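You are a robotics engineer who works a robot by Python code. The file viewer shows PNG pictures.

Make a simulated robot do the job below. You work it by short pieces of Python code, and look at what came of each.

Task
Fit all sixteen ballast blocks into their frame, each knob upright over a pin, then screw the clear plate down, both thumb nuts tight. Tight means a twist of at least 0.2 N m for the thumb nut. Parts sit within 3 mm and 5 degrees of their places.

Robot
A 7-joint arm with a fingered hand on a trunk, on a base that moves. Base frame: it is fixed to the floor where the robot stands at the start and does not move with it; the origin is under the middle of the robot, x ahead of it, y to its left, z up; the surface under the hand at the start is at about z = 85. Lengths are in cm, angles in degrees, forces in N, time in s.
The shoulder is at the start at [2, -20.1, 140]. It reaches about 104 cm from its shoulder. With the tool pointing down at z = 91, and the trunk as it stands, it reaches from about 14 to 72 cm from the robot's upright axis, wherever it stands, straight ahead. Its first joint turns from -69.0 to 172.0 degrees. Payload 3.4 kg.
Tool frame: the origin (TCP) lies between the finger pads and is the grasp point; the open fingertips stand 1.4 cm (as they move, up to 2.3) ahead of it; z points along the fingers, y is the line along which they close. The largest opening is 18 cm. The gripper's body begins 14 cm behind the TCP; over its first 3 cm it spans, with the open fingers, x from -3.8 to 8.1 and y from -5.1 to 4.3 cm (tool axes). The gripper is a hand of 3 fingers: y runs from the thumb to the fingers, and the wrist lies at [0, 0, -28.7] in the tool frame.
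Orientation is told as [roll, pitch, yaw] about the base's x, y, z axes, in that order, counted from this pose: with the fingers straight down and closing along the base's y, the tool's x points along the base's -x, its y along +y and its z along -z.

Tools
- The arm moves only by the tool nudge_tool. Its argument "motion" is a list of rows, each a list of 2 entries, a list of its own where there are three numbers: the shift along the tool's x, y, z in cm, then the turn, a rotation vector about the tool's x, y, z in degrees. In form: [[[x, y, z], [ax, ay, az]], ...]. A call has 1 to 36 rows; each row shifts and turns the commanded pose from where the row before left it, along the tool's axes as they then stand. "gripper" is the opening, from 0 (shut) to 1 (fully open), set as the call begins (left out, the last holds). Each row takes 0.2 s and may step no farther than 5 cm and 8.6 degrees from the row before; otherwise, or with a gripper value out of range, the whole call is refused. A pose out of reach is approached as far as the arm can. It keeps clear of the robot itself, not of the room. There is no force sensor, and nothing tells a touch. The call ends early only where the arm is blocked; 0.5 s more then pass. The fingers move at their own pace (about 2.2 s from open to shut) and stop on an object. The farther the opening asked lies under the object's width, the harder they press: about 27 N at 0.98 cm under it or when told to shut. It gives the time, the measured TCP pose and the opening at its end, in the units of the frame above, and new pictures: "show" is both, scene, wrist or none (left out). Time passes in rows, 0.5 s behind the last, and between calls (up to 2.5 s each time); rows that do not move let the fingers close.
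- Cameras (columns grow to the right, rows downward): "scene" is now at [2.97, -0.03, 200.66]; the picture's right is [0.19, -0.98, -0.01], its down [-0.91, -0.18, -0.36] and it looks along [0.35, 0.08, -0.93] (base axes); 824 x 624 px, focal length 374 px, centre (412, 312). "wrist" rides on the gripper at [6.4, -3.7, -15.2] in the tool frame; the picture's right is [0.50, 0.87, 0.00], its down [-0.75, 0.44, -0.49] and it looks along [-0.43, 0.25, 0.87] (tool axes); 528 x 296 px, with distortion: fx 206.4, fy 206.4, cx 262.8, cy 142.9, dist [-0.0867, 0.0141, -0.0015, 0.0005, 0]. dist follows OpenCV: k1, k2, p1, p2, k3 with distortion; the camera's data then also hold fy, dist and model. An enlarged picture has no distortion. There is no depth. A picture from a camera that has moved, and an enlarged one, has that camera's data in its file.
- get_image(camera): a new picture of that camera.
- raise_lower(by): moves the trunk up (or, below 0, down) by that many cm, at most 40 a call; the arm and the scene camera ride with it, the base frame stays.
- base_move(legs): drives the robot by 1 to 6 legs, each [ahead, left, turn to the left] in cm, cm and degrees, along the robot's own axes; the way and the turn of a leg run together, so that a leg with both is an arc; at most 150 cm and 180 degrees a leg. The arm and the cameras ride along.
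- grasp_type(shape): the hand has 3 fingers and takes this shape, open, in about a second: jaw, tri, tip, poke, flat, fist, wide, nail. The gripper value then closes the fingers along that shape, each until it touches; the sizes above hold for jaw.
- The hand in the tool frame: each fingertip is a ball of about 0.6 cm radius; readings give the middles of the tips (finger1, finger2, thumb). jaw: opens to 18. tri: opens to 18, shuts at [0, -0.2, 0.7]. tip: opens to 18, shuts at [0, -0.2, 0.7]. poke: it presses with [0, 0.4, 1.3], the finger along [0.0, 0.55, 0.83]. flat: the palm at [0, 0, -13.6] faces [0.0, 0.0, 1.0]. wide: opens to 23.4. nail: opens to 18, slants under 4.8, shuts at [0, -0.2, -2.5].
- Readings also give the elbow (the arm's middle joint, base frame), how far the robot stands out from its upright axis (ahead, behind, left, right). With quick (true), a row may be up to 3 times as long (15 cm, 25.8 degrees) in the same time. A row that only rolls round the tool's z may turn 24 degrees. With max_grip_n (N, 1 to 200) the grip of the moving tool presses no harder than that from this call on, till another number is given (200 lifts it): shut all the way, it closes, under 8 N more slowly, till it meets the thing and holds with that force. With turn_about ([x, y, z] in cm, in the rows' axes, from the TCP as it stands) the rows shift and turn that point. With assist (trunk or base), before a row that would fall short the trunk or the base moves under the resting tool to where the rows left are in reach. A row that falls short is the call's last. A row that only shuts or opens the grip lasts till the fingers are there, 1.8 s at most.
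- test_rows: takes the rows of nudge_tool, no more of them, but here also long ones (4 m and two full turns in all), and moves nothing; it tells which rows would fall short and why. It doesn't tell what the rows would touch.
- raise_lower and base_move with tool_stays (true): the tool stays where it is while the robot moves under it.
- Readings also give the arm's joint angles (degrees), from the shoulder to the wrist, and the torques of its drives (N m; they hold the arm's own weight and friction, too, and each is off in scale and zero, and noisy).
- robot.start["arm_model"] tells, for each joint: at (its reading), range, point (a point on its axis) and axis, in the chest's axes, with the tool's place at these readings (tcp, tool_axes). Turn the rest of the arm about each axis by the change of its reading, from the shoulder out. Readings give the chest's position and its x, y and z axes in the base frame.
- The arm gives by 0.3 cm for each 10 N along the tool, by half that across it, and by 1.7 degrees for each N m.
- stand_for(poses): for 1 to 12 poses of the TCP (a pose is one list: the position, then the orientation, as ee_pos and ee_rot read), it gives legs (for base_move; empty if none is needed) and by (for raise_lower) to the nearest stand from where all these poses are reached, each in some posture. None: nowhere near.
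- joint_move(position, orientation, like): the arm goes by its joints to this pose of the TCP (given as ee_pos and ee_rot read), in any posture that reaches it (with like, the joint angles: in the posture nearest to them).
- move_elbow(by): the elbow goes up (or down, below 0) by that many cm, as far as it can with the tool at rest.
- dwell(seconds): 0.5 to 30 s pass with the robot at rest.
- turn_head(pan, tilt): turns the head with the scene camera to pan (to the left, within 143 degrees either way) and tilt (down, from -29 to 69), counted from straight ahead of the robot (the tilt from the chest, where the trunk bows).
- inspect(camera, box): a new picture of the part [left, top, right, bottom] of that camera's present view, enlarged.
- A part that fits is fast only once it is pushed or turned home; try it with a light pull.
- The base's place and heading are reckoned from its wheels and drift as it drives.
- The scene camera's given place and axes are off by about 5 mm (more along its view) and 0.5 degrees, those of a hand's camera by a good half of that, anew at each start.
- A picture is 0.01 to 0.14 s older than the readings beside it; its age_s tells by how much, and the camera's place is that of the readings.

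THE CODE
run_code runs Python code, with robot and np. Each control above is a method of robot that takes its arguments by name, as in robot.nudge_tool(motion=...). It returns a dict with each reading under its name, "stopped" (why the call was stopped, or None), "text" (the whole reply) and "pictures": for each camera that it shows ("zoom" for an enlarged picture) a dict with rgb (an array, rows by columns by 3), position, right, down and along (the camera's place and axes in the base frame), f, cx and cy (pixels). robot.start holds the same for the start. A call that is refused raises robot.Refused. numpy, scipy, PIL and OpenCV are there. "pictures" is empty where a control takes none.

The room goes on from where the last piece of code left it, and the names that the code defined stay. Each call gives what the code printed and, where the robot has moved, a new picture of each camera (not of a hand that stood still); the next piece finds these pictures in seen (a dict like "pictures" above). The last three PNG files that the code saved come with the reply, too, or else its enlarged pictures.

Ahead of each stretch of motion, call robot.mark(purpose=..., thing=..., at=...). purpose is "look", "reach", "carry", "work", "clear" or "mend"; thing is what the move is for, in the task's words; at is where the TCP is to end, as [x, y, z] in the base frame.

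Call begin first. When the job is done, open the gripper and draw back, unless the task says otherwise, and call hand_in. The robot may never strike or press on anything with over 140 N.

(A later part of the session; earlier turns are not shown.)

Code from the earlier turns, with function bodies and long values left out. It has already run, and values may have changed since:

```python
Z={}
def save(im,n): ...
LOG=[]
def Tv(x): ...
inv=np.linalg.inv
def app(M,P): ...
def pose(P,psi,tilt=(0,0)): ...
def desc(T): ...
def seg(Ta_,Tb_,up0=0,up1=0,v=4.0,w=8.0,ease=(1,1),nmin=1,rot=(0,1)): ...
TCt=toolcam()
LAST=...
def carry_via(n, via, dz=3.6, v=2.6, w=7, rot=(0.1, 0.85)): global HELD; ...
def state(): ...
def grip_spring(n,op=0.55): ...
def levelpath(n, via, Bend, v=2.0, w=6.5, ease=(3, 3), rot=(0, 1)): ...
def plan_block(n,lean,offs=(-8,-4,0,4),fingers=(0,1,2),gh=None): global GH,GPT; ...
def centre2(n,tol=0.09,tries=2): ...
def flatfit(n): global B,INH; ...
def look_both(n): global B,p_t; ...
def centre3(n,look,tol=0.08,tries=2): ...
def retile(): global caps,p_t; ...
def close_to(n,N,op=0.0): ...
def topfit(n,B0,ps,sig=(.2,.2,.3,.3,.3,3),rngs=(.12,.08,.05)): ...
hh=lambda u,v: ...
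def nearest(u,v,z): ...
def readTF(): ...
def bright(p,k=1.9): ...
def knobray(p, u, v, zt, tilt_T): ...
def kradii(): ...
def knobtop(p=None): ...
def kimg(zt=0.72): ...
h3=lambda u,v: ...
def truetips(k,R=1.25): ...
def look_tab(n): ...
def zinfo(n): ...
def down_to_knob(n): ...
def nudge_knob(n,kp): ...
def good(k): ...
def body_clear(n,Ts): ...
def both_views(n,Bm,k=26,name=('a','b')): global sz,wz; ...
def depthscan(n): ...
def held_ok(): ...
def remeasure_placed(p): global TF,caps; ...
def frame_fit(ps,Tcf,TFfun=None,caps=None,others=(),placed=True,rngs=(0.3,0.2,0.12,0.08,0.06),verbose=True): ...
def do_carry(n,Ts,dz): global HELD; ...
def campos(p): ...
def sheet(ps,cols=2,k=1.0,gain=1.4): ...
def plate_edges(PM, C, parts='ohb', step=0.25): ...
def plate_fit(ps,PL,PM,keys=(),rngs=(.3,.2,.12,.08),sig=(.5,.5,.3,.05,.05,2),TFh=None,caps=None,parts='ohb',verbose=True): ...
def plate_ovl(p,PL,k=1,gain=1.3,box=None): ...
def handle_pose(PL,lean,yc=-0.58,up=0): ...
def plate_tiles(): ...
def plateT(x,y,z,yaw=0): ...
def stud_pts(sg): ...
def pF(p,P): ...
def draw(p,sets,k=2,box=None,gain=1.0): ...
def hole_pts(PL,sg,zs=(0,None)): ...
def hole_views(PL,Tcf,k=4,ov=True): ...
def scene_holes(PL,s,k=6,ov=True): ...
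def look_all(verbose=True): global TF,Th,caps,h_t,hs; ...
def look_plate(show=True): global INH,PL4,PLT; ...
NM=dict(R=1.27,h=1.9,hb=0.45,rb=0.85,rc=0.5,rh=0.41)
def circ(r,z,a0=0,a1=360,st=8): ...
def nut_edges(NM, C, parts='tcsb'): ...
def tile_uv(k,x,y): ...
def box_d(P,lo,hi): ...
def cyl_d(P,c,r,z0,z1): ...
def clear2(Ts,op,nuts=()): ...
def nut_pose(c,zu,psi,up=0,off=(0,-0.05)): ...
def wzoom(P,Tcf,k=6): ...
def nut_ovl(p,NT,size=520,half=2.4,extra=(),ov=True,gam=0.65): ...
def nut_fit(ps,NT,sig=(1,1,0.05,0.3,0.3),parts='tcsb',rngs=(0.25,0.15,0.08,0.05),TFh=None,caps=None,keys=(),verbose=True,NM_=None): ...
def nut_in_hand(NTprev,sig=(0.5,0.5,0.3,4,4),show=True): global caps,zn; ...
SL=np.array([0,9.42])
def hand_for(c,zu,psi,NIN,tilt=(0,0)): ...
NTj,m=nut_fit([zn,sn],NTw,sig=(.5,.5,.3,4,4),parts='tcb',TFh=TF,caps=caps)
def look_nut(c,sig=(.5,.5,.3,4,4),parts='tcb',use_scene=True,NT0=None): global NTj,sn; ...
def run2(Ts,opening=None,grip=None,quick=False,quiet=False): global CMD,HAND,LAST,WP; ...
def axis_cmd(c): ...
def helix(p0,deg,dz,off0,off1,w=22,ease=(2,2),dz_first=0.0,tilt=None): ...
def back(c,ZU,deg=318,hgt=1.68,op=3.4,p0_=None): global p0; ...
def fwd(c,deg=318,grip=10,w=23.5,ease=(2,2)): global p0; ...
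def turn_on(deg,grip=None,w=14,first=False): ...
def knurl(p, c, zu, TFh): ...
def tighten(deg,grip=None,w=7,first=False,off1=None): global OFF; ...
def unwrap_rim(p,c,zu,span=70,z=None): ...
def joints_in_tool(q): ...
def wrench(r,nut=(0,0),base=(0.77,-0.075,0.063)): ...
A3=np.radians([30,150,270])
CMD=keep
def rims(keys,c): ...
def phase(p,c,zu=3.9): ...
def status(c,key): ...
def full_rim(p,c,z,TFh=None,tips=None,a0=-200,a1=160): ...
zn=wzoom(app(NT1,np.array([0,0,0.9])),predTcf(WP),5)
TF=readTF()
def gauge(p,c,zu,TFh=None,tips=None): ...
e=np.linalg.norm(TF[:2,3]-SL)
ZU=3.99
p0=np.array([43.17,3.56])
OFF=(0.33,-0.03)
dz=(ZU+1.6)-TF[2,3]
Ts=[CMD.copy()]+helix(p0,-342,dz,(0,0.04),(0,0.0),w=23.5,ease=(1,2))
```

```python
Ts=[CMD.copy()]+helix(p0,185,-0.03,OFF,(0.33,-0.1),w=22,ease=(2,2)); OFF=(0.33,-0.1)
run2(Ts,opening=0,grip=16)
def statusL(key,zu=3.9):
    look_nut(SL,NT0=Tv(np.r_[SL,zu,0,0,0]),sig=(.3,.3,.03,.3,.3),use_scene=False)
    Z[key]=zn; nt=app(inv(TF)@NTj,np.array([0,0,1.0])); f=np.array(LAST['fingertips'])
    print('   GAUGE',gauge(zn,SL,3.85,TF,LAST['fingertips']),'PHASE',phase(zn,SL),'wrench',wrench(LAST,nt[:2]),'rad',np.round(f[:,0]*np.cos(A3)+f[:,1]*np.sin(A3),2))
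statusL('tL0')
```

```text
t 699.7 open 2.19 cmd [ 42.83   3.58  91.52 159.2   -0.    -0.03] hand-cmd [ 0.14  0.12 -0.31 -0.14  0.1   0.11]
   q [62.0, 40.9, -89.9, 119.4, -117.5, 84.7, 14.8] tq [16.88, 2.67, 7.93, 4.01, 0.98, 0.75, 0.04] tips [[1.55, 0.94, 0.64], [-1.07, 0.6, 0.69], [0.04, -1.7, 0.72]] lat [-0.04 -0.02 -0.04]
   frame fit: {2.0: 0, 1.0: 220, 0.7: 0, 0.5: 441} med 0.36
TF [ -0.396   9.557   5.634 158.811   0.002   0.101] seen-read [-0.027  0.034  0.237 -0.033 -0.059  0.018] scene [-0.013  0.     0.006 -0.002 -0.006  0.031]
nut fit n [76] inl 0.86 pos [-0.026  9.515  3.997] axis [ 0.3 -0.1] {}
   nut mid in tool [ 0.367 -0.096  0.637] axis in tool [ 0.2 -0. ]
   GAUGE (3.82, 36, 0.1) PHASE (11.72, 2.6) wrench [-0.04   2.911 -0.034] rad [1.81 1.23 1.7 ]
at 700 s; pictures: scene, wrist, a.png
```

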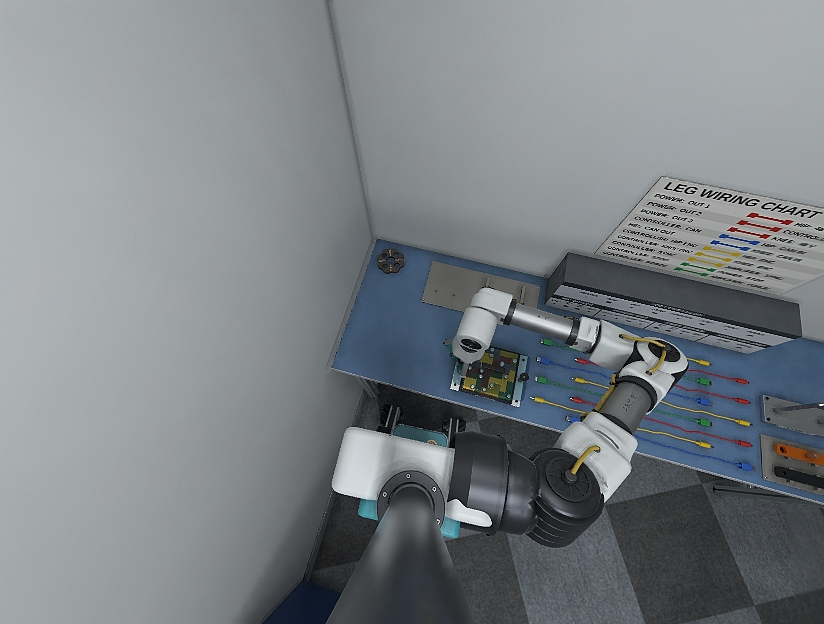

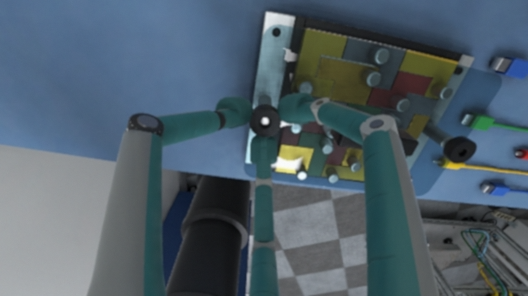

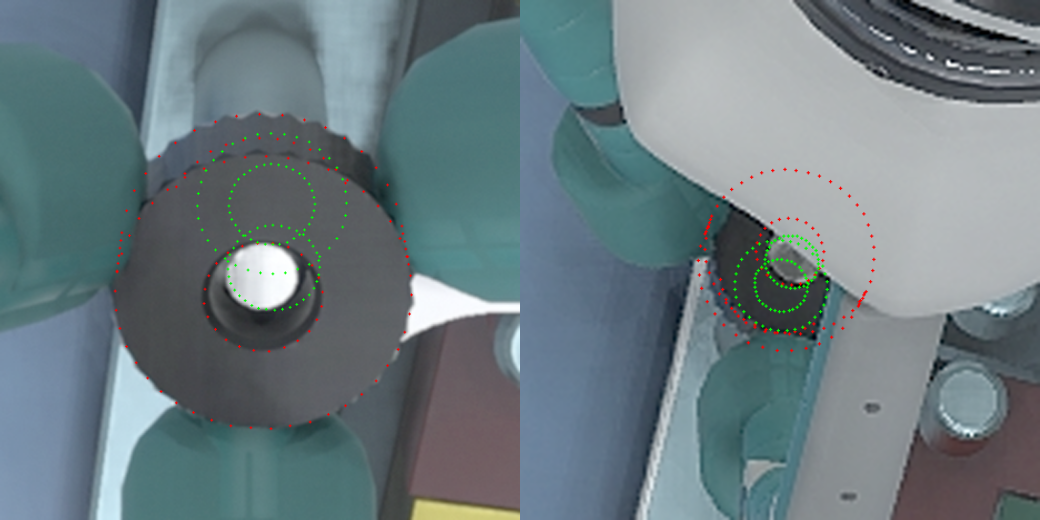

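```python
tighten(50,w=12)
statusL('tL1')
```

```text
t 701.6 open 2.22 cmd [ 42.97   3.84  91.52 109.2   -0.    -0.03] hand-cmd [ 0.11  0.29 -0.23  0.01  0.33  0.32]
   q [55.9, 40.6, -82.7, 119.1, -119.6, 88.9, 61.8] tq [16.21, 4.98, 8.25, 3.41, 0.91, 1.02, 0.32] tips [[1.82, 0.7, 0.67], [-0.96, 0.77, 0.61], [0.03, -1.57, 0.69]] lat [ 0.3   0.19 -0.03]
   frame fit: {2.0: 4, 1.0: 222, 0.7: 0, 0.5: 279} med 0.4
TF [ -0.283   9.829   5.512 109.007   0.181   0.382] seen-read [-0.033 -0.115  0.037  0.004 -0.104  0.053] scene [-0.003  0.002  0.006 -0.003 -0.005  0.019]
nut fit n [70] inl 0.77 pos [-0.034  9.393  3.908] axis [ 0.3 -0.5] {}
   nut mid in tool [ 0.506 -0.1    0.601] axis in tool [0.2 0.1]
   GAUGE (3.806, 36, 0.05) PHASE (9.26, 1.4) wrench [3.055 2.177 0.243] rad [1.93 1.22 1.57]
at 702 s; pictures: scene, wrist, a.png
```

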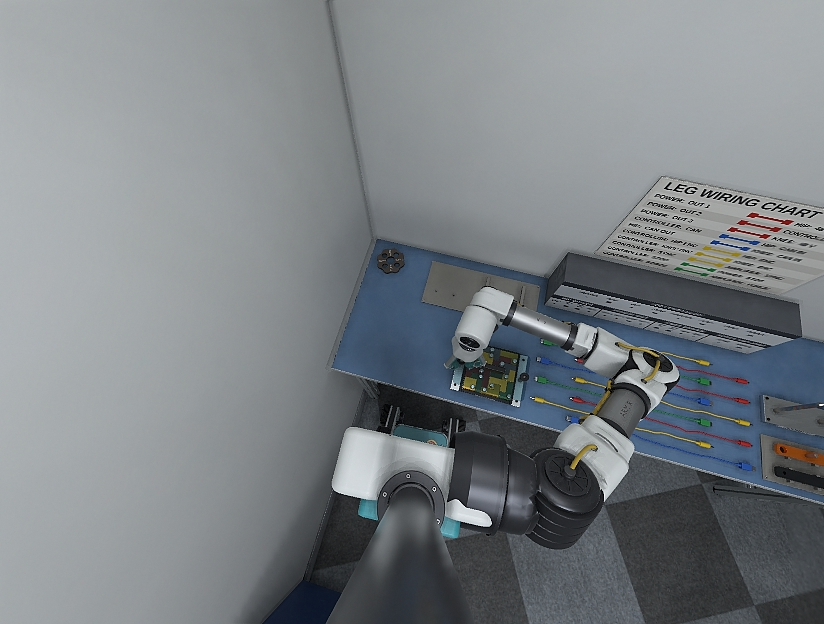

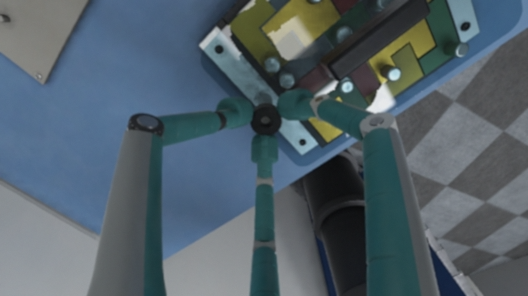

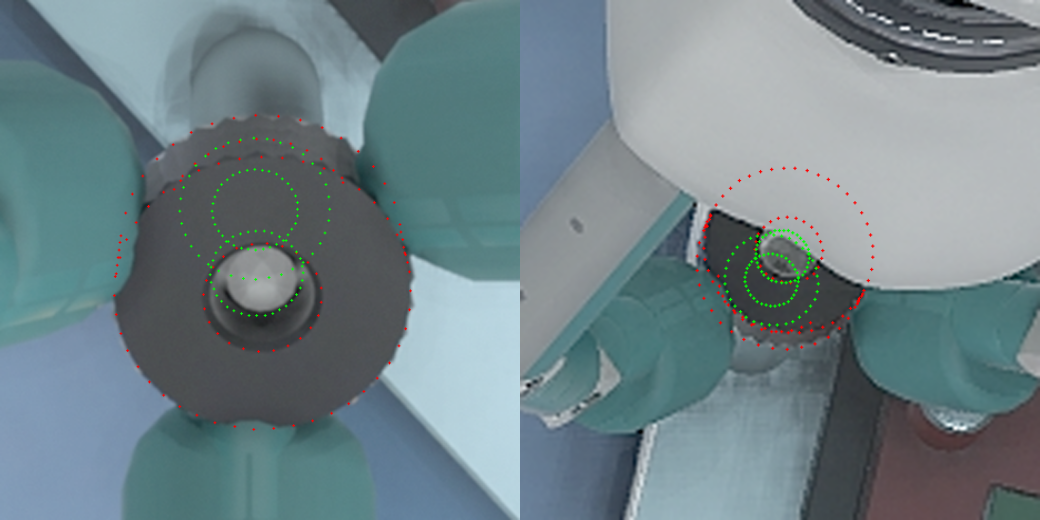

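```python
Ts=[CMD.copy(),CMD.copy()]+helix(p0,9,0,OFF,(0.38,-0.1),w=4,ease=(1,1)); OFF=(0.38,-0.1)
run2(Ts,opening=0,grip=20)
statusL('tL2')
```

```text
t 703.4 open 2.18 cmd [ 43.     3.92  91.52 100.2   -0.    -0.03] hand-cmd [ 0.31  0.14 -0.3   0.06  0.15 -0.08]
   q [54.7, 40.4, -81.2, 119.2, -120.5, 90.0, 70.5] tq [15.44, 4.17, 7.97, 4.74, 1.16, 1.1, 0.35] tips [[1.69, 0.9, 0.66], [-0.97, 0.63, 0.61], [0.06, -1.56, 0.61]] lat [ 0.07  0.06 -0.06]
   frame fit: {2.0: 3, 1.0: 195, 0.7: 0, 0.5: 224} med 0.34
TF [ -0.131   9.864   5.518 100.023   0.115   0.027] seen-read [-0.117 -0.006  0.114 -0.021  0.011  0.089] scene [-0.005 -0.     0.006 -0.002 -0.005  0.018]
nut fit n [66] inl 0.71 pos [-0.029  9.381  3.909] axis [ 0.  -0.5] {}
   nut mid in tool [ 0.503 -0.016  0.607] axis in tool [0.4 0.1]
   GAUGE (3.807, 36, 0.07) PHASE (1.36, 1.3) wrench [3.322 2.582 0.274] rad [1.91 1.16 1.56]
at 703 s; pictures: scene, wrist, a.png
```

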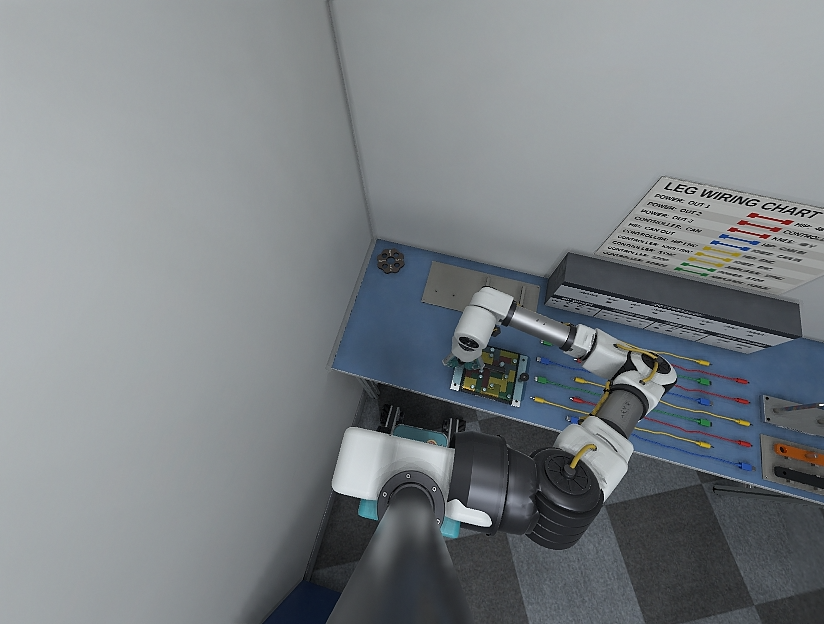

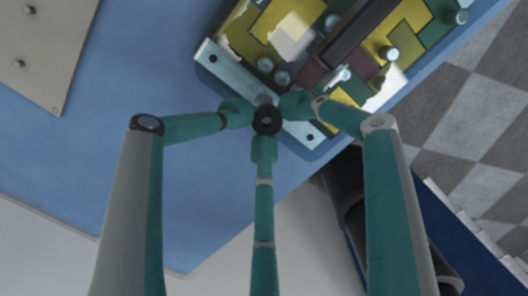

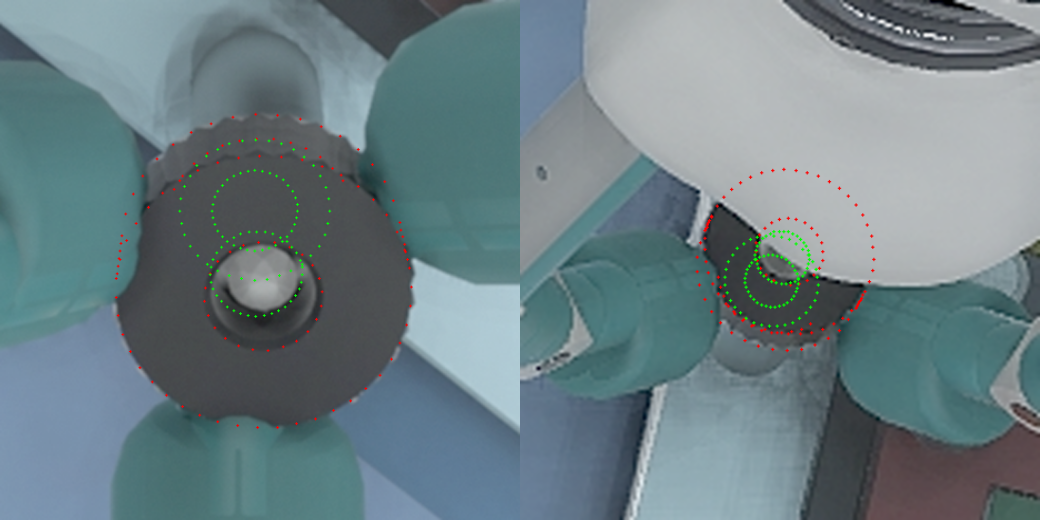

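```python
Ts=[CMD.copy(),CMD.copy()]+helix(p0,7,0,OFF,(0.42,-0.1),w=2.5,ease=(1,1)); OFF=(0.42,-0.1)
run2(Ts,opening=0,grip=24)
statusL('tL3')
```

```text
t 705.3 open 0.5 cmd [43.05  3.97 91.52 93.2  -0.   -0.03] hand-cmd [ 0.47  0.45  0.1  -0.52  0.48 -0.22]
   q [53.7, 40.4, -79.6, 119.2, -120.7, 90.6, 77.3] tq [12.2, 5.86, 4.45, 3.43, 1.23, 1.98, 0.08] tips [[-1.49, 0.2, 0.13], [-0.56, -1.02, 0.32], [0.03, -1.44, 0.73]] lat [-0.92 -1.16 -0.03]
   frame fit: {2.0: 6, 1.0: 178, 0.7: 0, 0.5: 263} med 0.32
TF [ 0.214 10.082  5.762 92.469  0.427 -0.191] seen-read [ 0.025 -0.154 -0.043 -0.001 -0.018  0.01 ] scene [-0.018  0.01   0.007 -0.003 -0.006  0.011]
nut fit n [66] inl 0.62 pos [-0.063  9.379  3.89 ] axis [ 0.1 -0.2] {}
   nut mid in tool [0.701 0.308 0.866] axis in tool [-0.2 -0.3]
   GAUGE (3.829, 36, 0.25) PHASE (3.15, 1.3) wrench [6.473 3.044 0.016] rad [-1.19 -0.03  1.44]
at 705 s; pictures: scene, wrist, a.png
```

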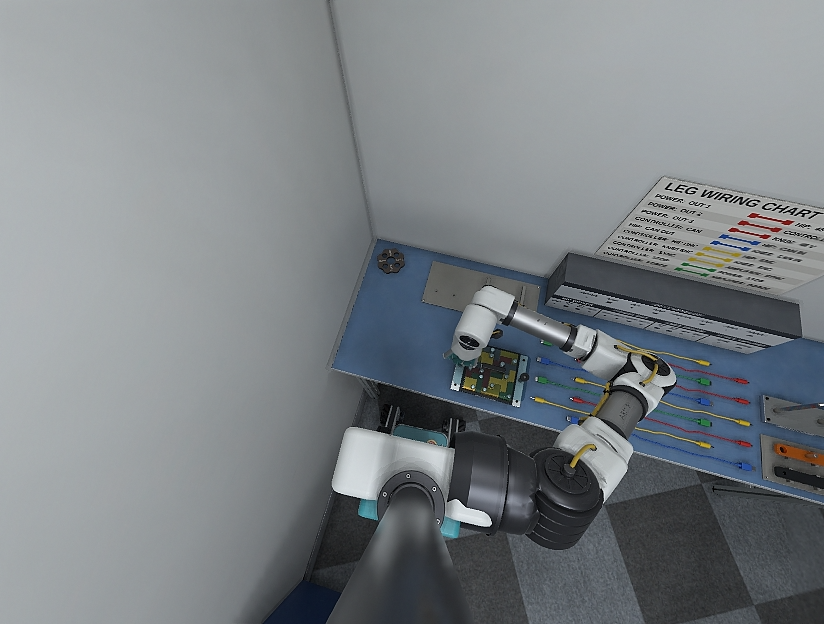

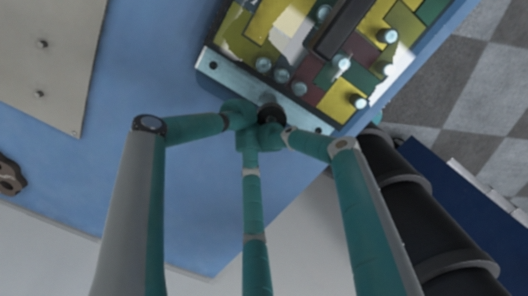

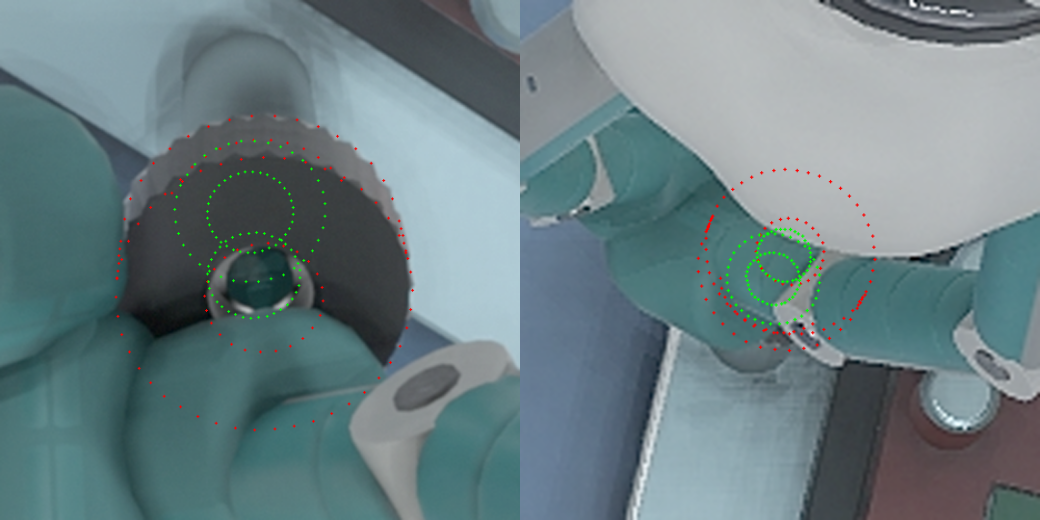

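```python
d0=desc(CMD)
tgt_up=np.array([43.15,3.65,93.4])
robot.mark(purpose='clear',thing='left thumb nut',at=[float(x) for x in tgt_up])
Ts=[pose(np.array(P),d0[3],tuple(d0[4:6])) for P in ([43.12,4.0,92.1],[43.15,3.85,92.8],[43.15,3.7,93.25],tgt_up)]
run2(Ts,opening=4.2,grip=12)
statusL('tL4')
print([phase(Z['tL%d'%k],SL) for k in range(5)])
byt={r['time_s']:r for r in LOG if 'time_s' in r}
rows=[]
for k,t in (('tL1',701.6),('tL2',703.4),('tL3',705.3),('tL4',LAST['time_s'])):
    p=Z[k]; rows.append(full_rim(p,SL,NM['hb'],inv(p['Tcf'])@TCt,byt[t]['fingertips'],-130,30))
save(np.vstack(rows),'b')
```

```text
t 706.5 open 4.27 cmd [43.15  3.65 93.4  93.2  -0.   -0.03] hand-cmd [ 0.06 -0.05 -0.2  -0.42  0.17  0.01]
   q [54.8, 41.1, -78.7, 121.0, -119.0, 92.4, 77.9] tq [15.79, 2.94, 7.42, 4.35, 0.92, 0.04, 0.08] tips [[2.48, 1.4, 0.71], [-2.25, 1.31, 0.74], [0.03, -2.65, 0.69]] lat [ 0.03  0.01 -0.03]
   frame fit: {2.0: 1, 1.0: 235, 0.7: 0, 0.5: 385} med 0.32
TF [-0.205  9.44   7.436 92.58   0.194  0.02 ] seen-read [-0.088  0.023  0.06   0.013  0.06  -0.018] scene [-0.01   0.001  0.005 -0.003 -0.006  0.016]
nut fit n [85] inl 0.94 pos [-0.034  9.37   3.961] axis [ 1.1 -0.6] {}
   nut mid in tool [ 0.097 -0.187  2.476] axis in tool [ 0.4 -1.1]
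   GAUGE (3.798, 36, 0.06) PHASE (1.8, 1.7) wrench [0.275 0.58  0.016] rad [2.85 2.6  2.65]
[(11.72, 2.6), (9.26, 1.4), (1.36, 1.3), (3.15, 1.3), (1.8, 1.7)]
at 707 s; pictures: scene, wrist, a.png, b.png
```

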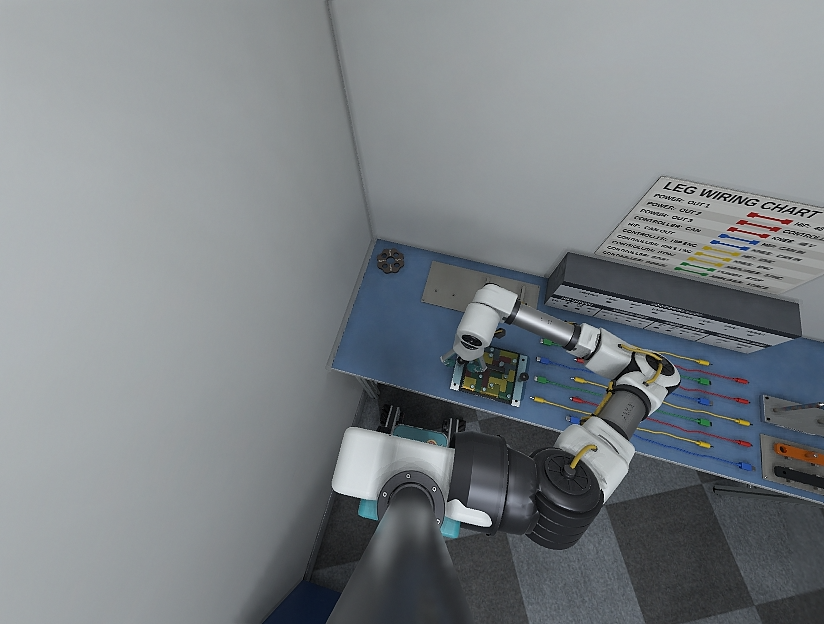

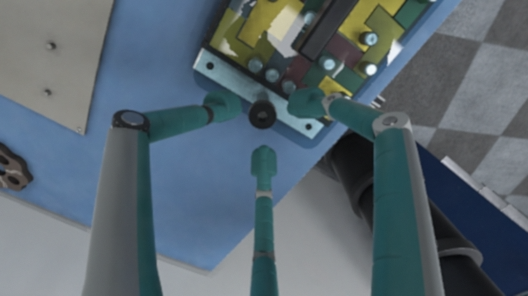

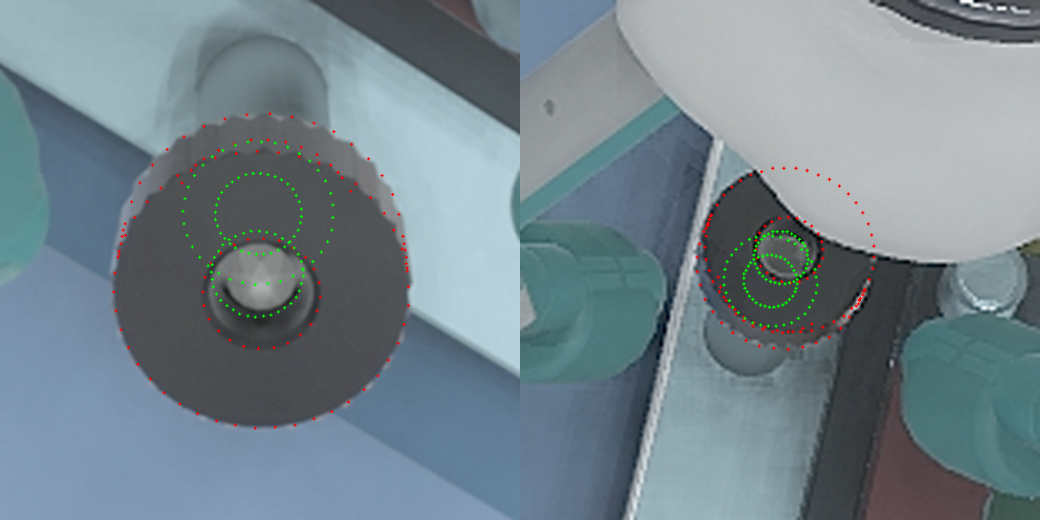

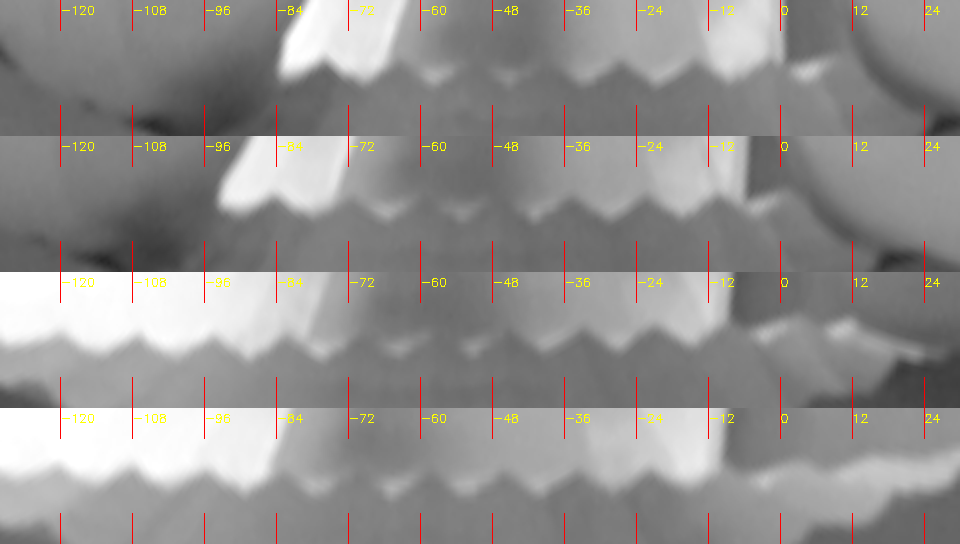

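```python
tg=CMD@Tv(np.array([-0.17,-0.13,1.84,0,0,0]))
robot.mark(purpose='work',thing='left thumb nut',at=[float(x) for x in tg[:3,3]])
run2(seg(CMD,tg,v=0.6,w=1,ease=(2,2)),opening=3.7)
statusL('tL5')
```

```text
t 708.0 open 3.63 cmd [43.27  3.83 91.56 93.2  -0.   -0.03] hand-cmd [ 0.3  -0.02 -0.07 -0.31  0.13  0.08]
   q [53.6, 40.6, -79.5, 119.1, -120.6, 90.9, 76.8] tq [15.04, 3.29, 7.53, 3.57, 0.69, -0.13, 0.02] tips [[2.08, 1.21, 0.64], [-2.13, 1.26, 0.72], [0.07, -2.49, 0.82]] lat [-0.01  0.03 -0.07]
   frame fit: {2.0: 0, 1.0: 174, 0.7: 0, 0.5: 267} med 0.41
TF [ 0.157  9.576  5.785 92.567  0.516  0.199] seen-read [-0.084 -0.05   0.119 -0.112  0.424  0.092] scene [-0.011  0.005  0.006 -0.002 -0.005  0.021]
nut fit n [91] inl 0.85 pos [0.046 9.301 4.059] axis [ 0.1 -1.3] {}
   nut mid in tool [0.299 0.121 0.725] axis in tool [0.8 0.1]
   GAUGE (3.831, 34, 0.06) PHASE (1.97, 1.1) wrench [-0.12  -0.309 -0.042] rad [2.41 2.47 2.49]
at 708 s; pictures: scene, wrist, a.png
```

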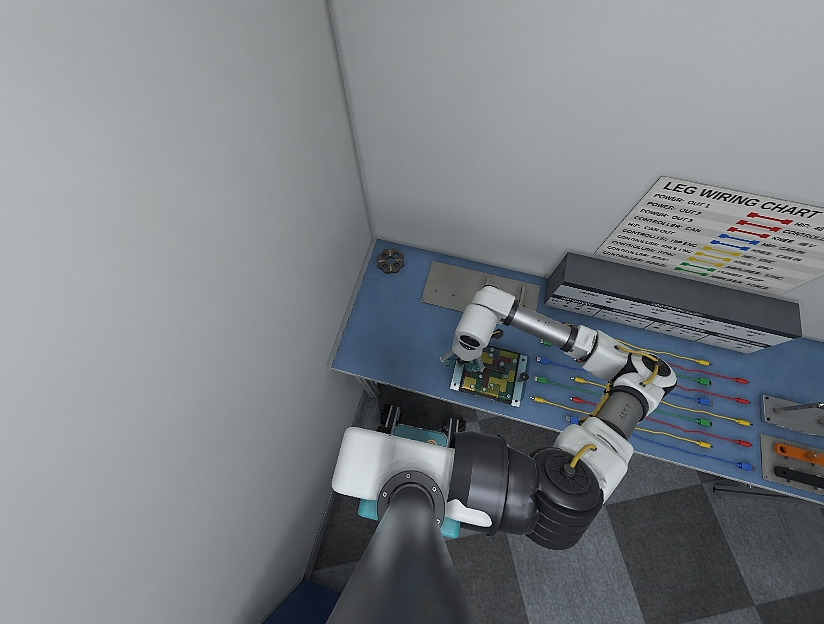

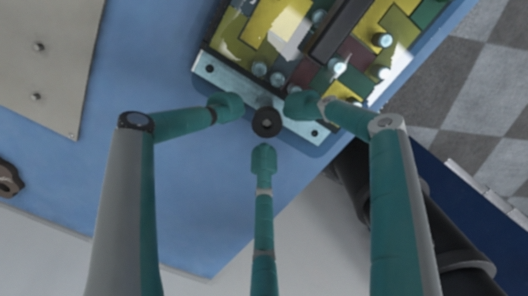

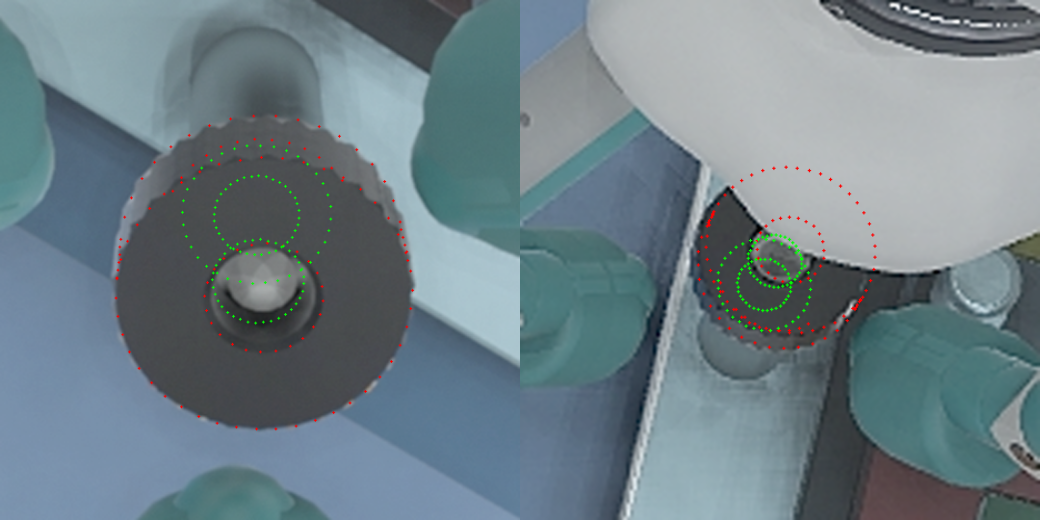

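```python
tg=CMD@Tv(np.array([0.02,0.14,0.2,0,0,0]))
run2([tg],quiet=True)
OFF=(0.27,-0.03); p0=(CMD[:3,3]+CMD[:3,:3]@np.array([OFF[0],OFF[1],0]))[:2]
Ts=[CMD.copy() for _ in range(4)]+helix(p0,10,0,OFF,(0.68,-0.1),w=4,ease=(1,1)); OFF=(0.68,-0.1)
run2(Ts,opening=0,grip=20)
statusL('tL6')
```

```text
t 711.3 open 2.11 cmd [43.16  4.22 91.36 83.2  -0.   -0.03] hand-cmd [ 0.19 -0.2  -0.17  0.01 -0.27  0.32]
   q [52.9, 39.6, -79.1, 118.6, -121.2, 91.8, 86.6] tq [14.99, -0.24, 7.73, 5.22, 1.41, -1.34, 0.17] tips [[1.79, 0.75, 0.73], [-0.87, 0.98, 0.62], [0.05, -1.64, 0.68]] lat [ 0.25  0.41 -0.05]
   frame fit: {2.0: 1, 1.0: 139, 0.7: 0, 0.5: 258} med 0.22
TF [-0.     9.895  5.466 82.977 -0.305  0.317] seen-read [-0.027  0.064  0.095 -0.018 -0.004 -0.037] scene [-0.01   0.003  0.006 -0.003 -0.006  0.028]
nut fit n [71] inl 0.73 pos [0.004 9.399 3.899] axis [-0.1 -0.3] {}
   nut mid in tool [ 0.494 -0.066  0.57 ] axis in tool [0.7 0.4]
   GAUGE (3.808, 32, 0.03) PHASE (2.13, 1.2) wrench [-4.423  1.96   0.1  ] rad [1.93 1.24 1.64]
at 711 s; pictures: scene, wrist, a.png
```

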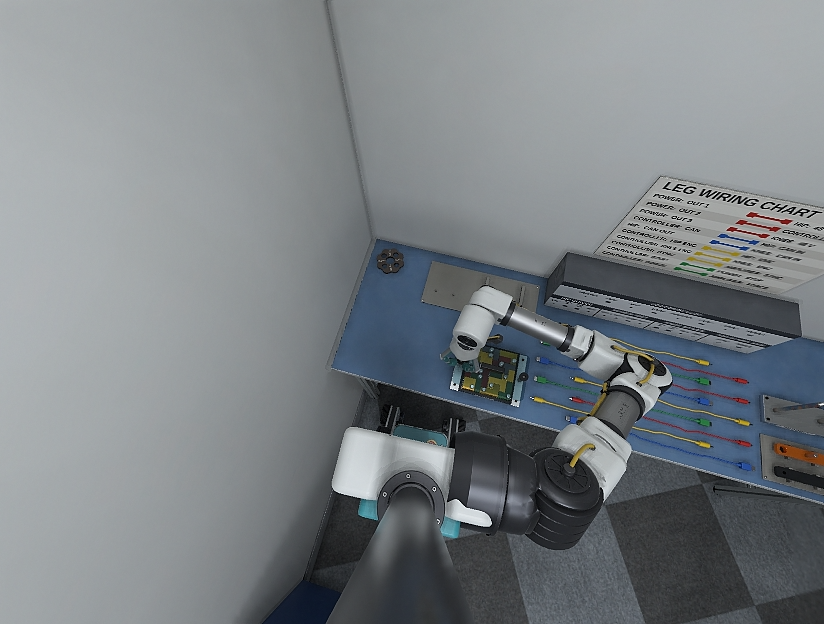

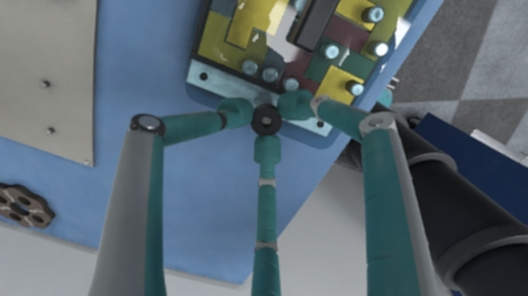

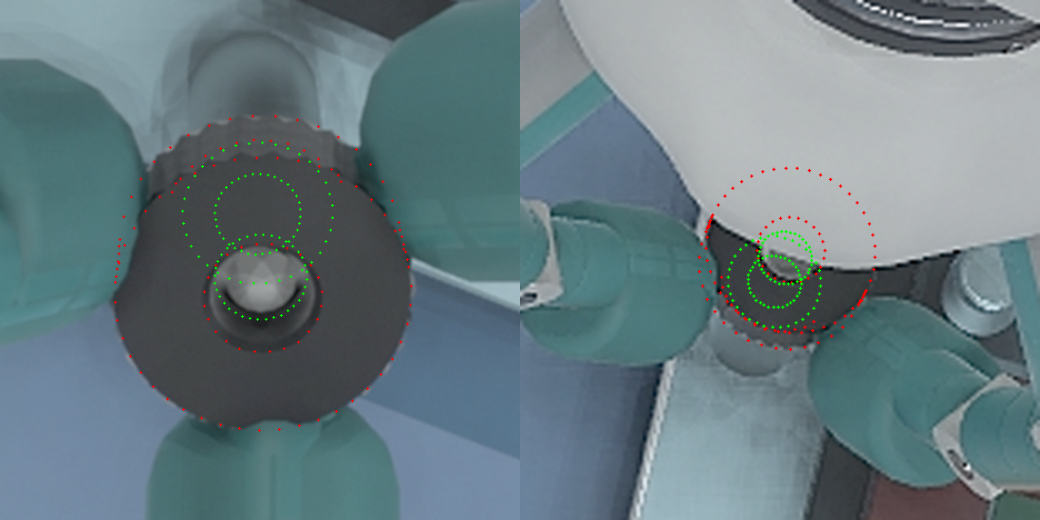

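```python
Ts=[CMD@Tv(np.array([0.3,0.03,0,0,0,0])),CMD@Tv(np.array([0.56,0.05,0,0,0,0]))]
run2(Ts); OFF=(0.12,-0.15)
statusL('tL7')
```

```text
t 712.1 open 2.12 cmd [43.04  3.67 91.36 83.2  -0.   -0.03] hand-cmd [ 0.25  0.34 -0.13  0.27  0.04  0.19]
   q [52.8, 40.3, -79.0, 119.0, -121.2, 91.3, 86.2] tq [13.46, 3.89, 6.37, 5.15, 1.79, 0.71, 0.21] tips [[1.64, 0.84, 0.69], [-0.89, 0.8, 0.62], [0.05, -1.64, 0.68]] lat [ 0.09  0.25 -0.05]
   frame fit: {2.0: 1, 1.0: 132, 0.7: 0, 0.5: 251} med 0.22
TF [-0.014  9.799  5.479 83.222 -0.028  0.176] seen-read [ 0.014 -0.021  0.068 -0.036 -0.032 -0.04 ] scene [-0.001  0.01   0.006 -0.003 -0.006  0.023]
nut fit n [69] inl 0.75 pos [0.008 9.397 3.904] axis [-0.1 -0.3] {}
   nut mid in tool [ 0.402 -0.069  0.575] axis in tool [0.4 0.2]
   GAUGE (3.81, 34, 0.07) PHASE (1.66, 1.2) wrench [2.432 3.634 0.131] rad [1.84 1.17 1.64]
at 712 s; pictures: scene, wrist, a.png
```

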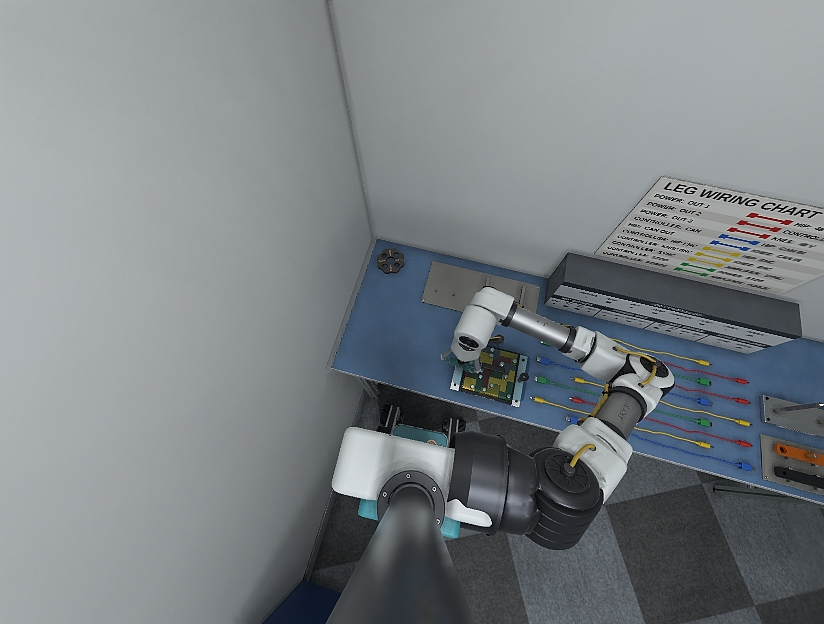

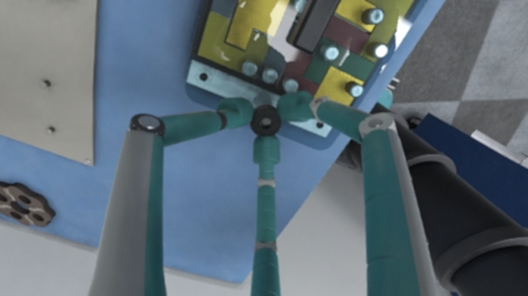

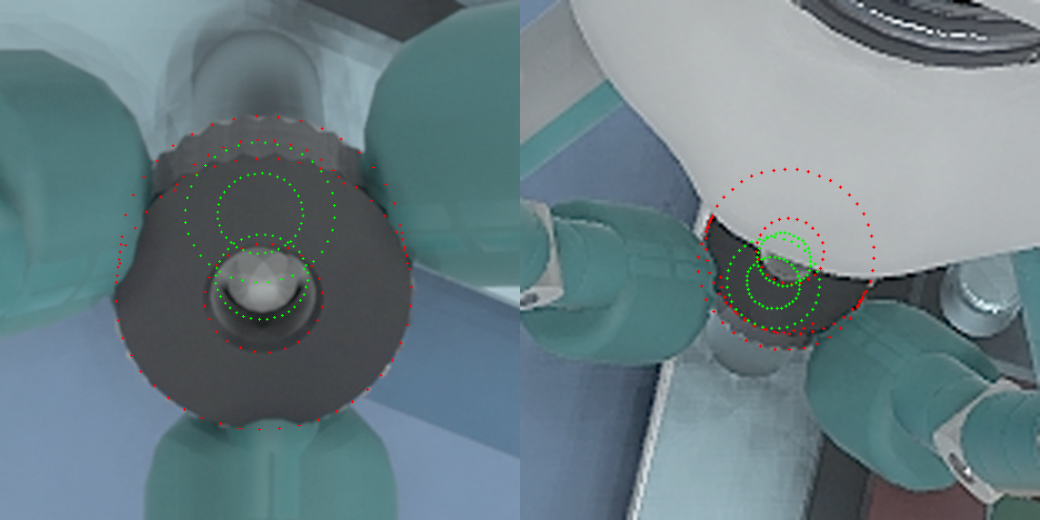

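```python
p0=(CMD[:3,3]+CMD[:3,:3]@np.array([OFF[0],OFF[1],0]))[:2]
tighten(8,w=4,off1=(0.12,-0.15))
statusL('tL8')
```

```text
t 713.3 open 2.14 cmd [43.06  3.69 91.36 75.2  -0.   -0.03] hand-cmd [ 0.35  0.19 -0.09  0.64  0.43 -0.14]
   q [51.4, 40.6, -77.6, 119.5, -121.9, 91.6, 93.2] tq [12.85, 4.1, 5.9, 5.45, 2.15, 1.11, 0.39] tips [[1.64, 0.84, 0.69], [-0.89, 0.8, 0.62], [0.05, -1.64, 0.68]] lat [ 0.09  0.25 -0.05]
   frame fit: {2.0: 0, 1.0: 119, 0.7: 0, 0.5: 267} med 0.22
TF [ 0.     9.786  5.477 75.548  0.383 -0.116] seen-read [-0.092  0.096  0.031 -0.078 -0.012 -0.012] scene [-0.006 -0.002  0.007 -0.003 -0.006  0.024]
nut fit n [70] inl 0.8 pos [-0.002  9.397  3.898] axis [-0.1 -0.2] {}
   nut mid in tool [ 0.385 -0.094  0.576] axis in tool [-0.2  0. ]
   GAUGE (3.81, 33, 0.05) PHASE (7.93, 1.0) wrench [4.283 4.465 0.306] rad [1.84 1.17 1.64]
at 713 s; pictures: scene, wrist, a.png
```

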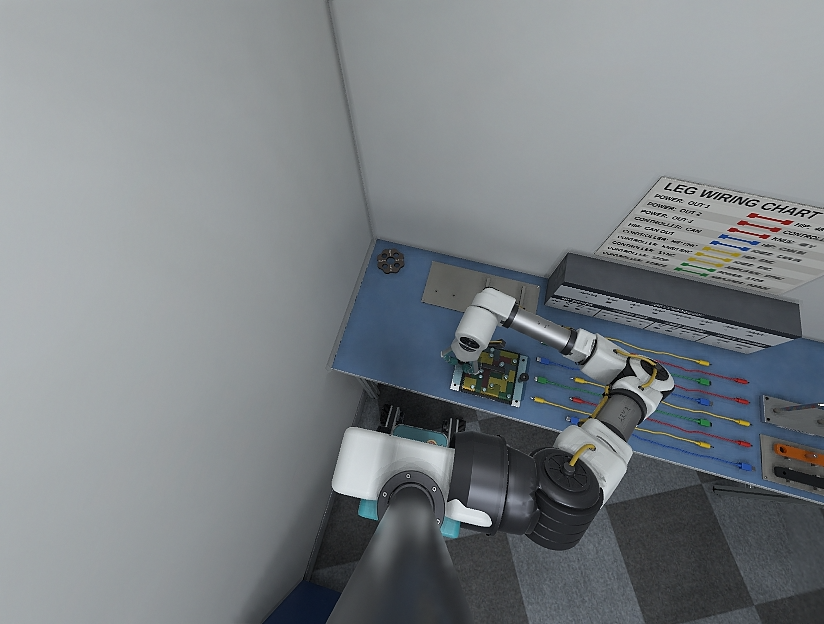

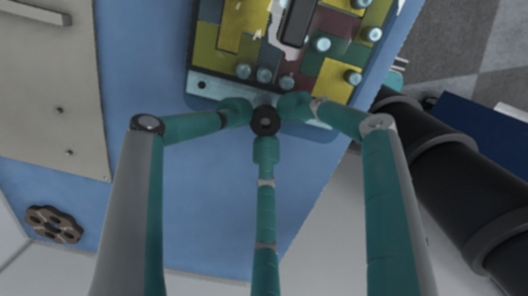

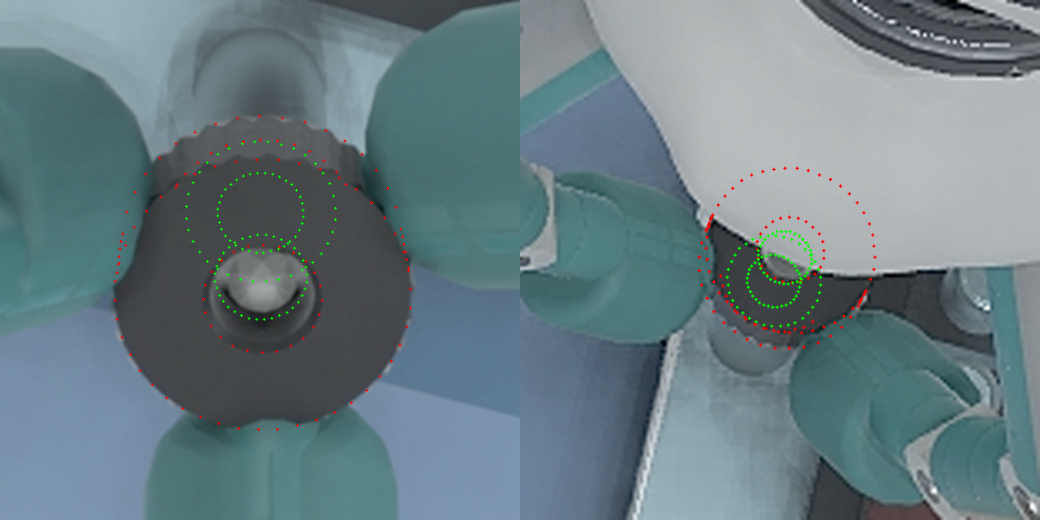

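```python
tighten(6,w=4)
statusL('tL9')
```

```text
t 714.4 open 1.76 cmd [43.08  3.7  91.36 69.2  -0.   -0.03] hand-cmd [ 0.5  -0.83 -0.26 -0.3  -0.46  0.03]
   q [50.6, 40.6, -76.6, 119.2, -122.4, 93.2, 99.4] tq [11.62, -7.63, 7.12, 9.61, 3.89, -5.01, 0.14] tips [[0.86, 0.98, 0.53], [-0.63, -1.38, -0.03], [-0.02, -0.91, 0.49]] lat [-0.42 -1.51  0.02]
   frame fit: {2.0: 0, 1.0: 105, 0.7: 0, 0.5: 266} med 0.18
TF [ 0.24   8.607  5.365 68.695 -0.432 -0.033] seen-read [-0.014 -0.072  0.085  0.005  0.055 -0.103] scene [-0.012  0.009  0.006 -0.003 -0.006  0.031]
nut fit n [57] inl 0.75 pos [0.    9.405 3.886] axis [-0.3  0. ] {}
   nut mid in tool [-0.658  0.52   0.473] axis in tool [0.5 0.1]
   GAUGE (3.801, 31, 0.05) PHASE (9.38, 0.3) wrench [-14.775  13.442   0.087] rad [ 1.23 -0.14  0.91]
at 714 s; pictures: scene, wrist, a.png
```

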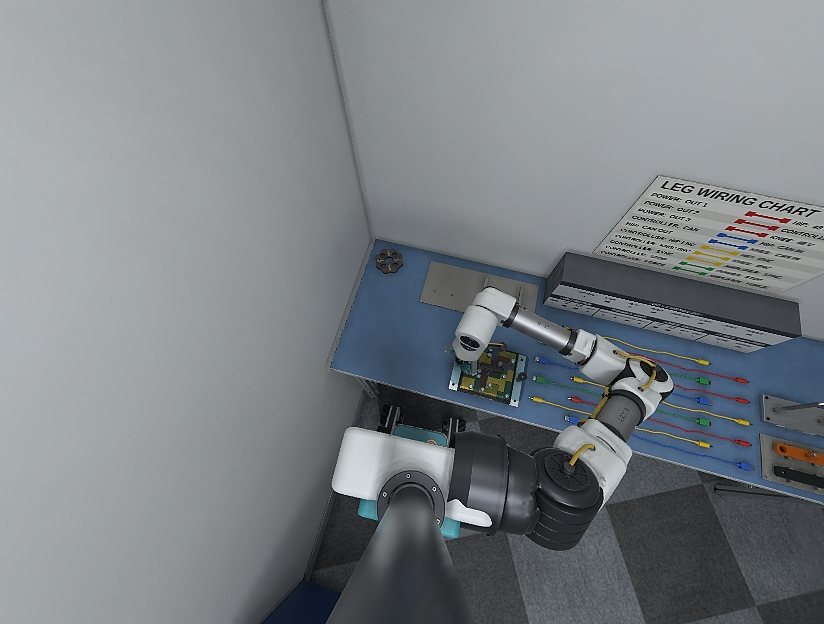

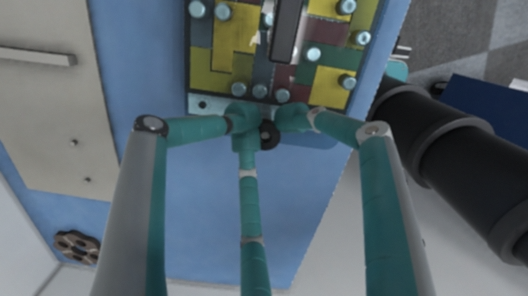

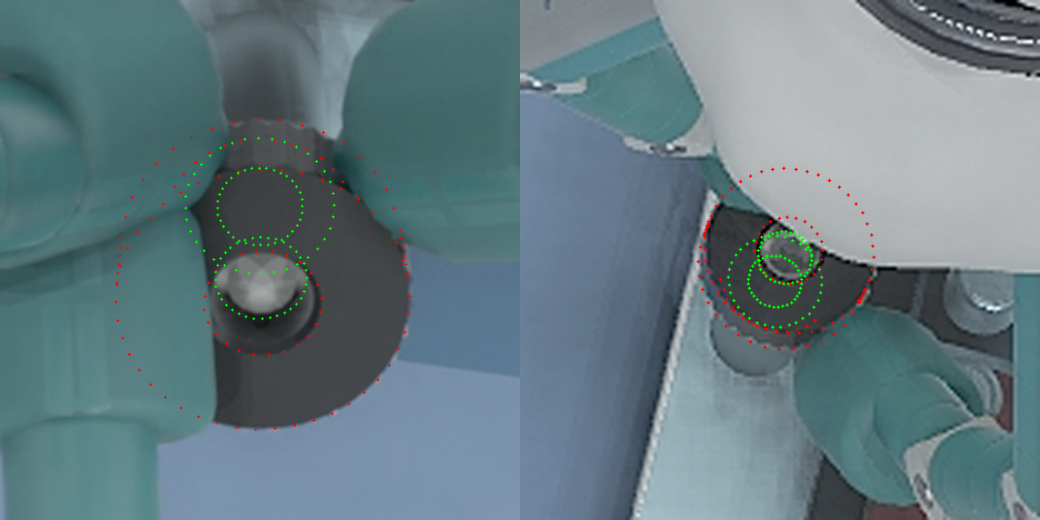

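```python
d0=desc(CMD)
tgt_up=np.array([43.15,3.6,93.4])
robot.mark(purpose='clear',thing='left thumb nut',at=[float(x) for x in tgt_up])
Ts=[pose(np.array(P),d0[3],tuple(d0[4:6])) for P in ([43.2,3.4,91.95],[43.2,3.45,92.7],[43.15,3.55,93.2],tgt_up)]
run2(Ts,opening=4.6,grip=12)
statusL('tL10')
byt={r['time_s']:r for r in LOG if 'time_s' in r}
rows=[]
for k,t in (('tL7',712.1),('tL8',713.3),('tL9',714.4),('tL10',LAST['time_s'])):
    p=Z[k]; rows.append(full_rim(p,SL,NM['hb'],inv(p['Tcf'])@TCt,byt[t]['fingertips'],-150,10))
save(np.vstack(rows),'b')
```

```text
t 715.8 open 4.49 cmd [43.15  3.6  93.4  69.2  -0.   -0.03] hand-cmd [ 0.24  0.11 -0.05 -0.08  0.18  0.28]
   q [51.9, 40.6, -75.2, 120.8, -120.0, 94.6, 100.1] tq [15.81, 3.04, 7.56, 4.39, 0.8, -0.02, 0.06] tips [[2.54, 1.55, 0.7], [-2.53, 1.23, 0.74], [-0.05, -2.97, 0.75]] lat [-0.07 -0.2   0.05]
   frame fit: {2.0: 2, 1.0: 174, 0.7: 0, 0.5: 377} med 0.23
TF [-0.072  9.535  7.539 68.875  0.158  0.244] seen-read [-0.133  0.006  0.012 -0.038  0.001 -0.075] scene [-0.003 -0.001  0.005 -0.002 -0.006  0.021]
nut fit n [82] inl 0.96 pos [-0.008  9.403  3.909] axis [ 0.2 -1. ] {}
   nut mid in tool [ 0.118 -0.13   2.63 ] axis in tool [ 0.8 -0.3]
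   GAUGE (3.8, 36, 0.03) PHASE (6.97, 1.2) wrench [ 0.201  0.064 -0.003] rad [2.97 2.81 2.97]
at 716 s; pictures: scene, wrist, a.png, b.png
```

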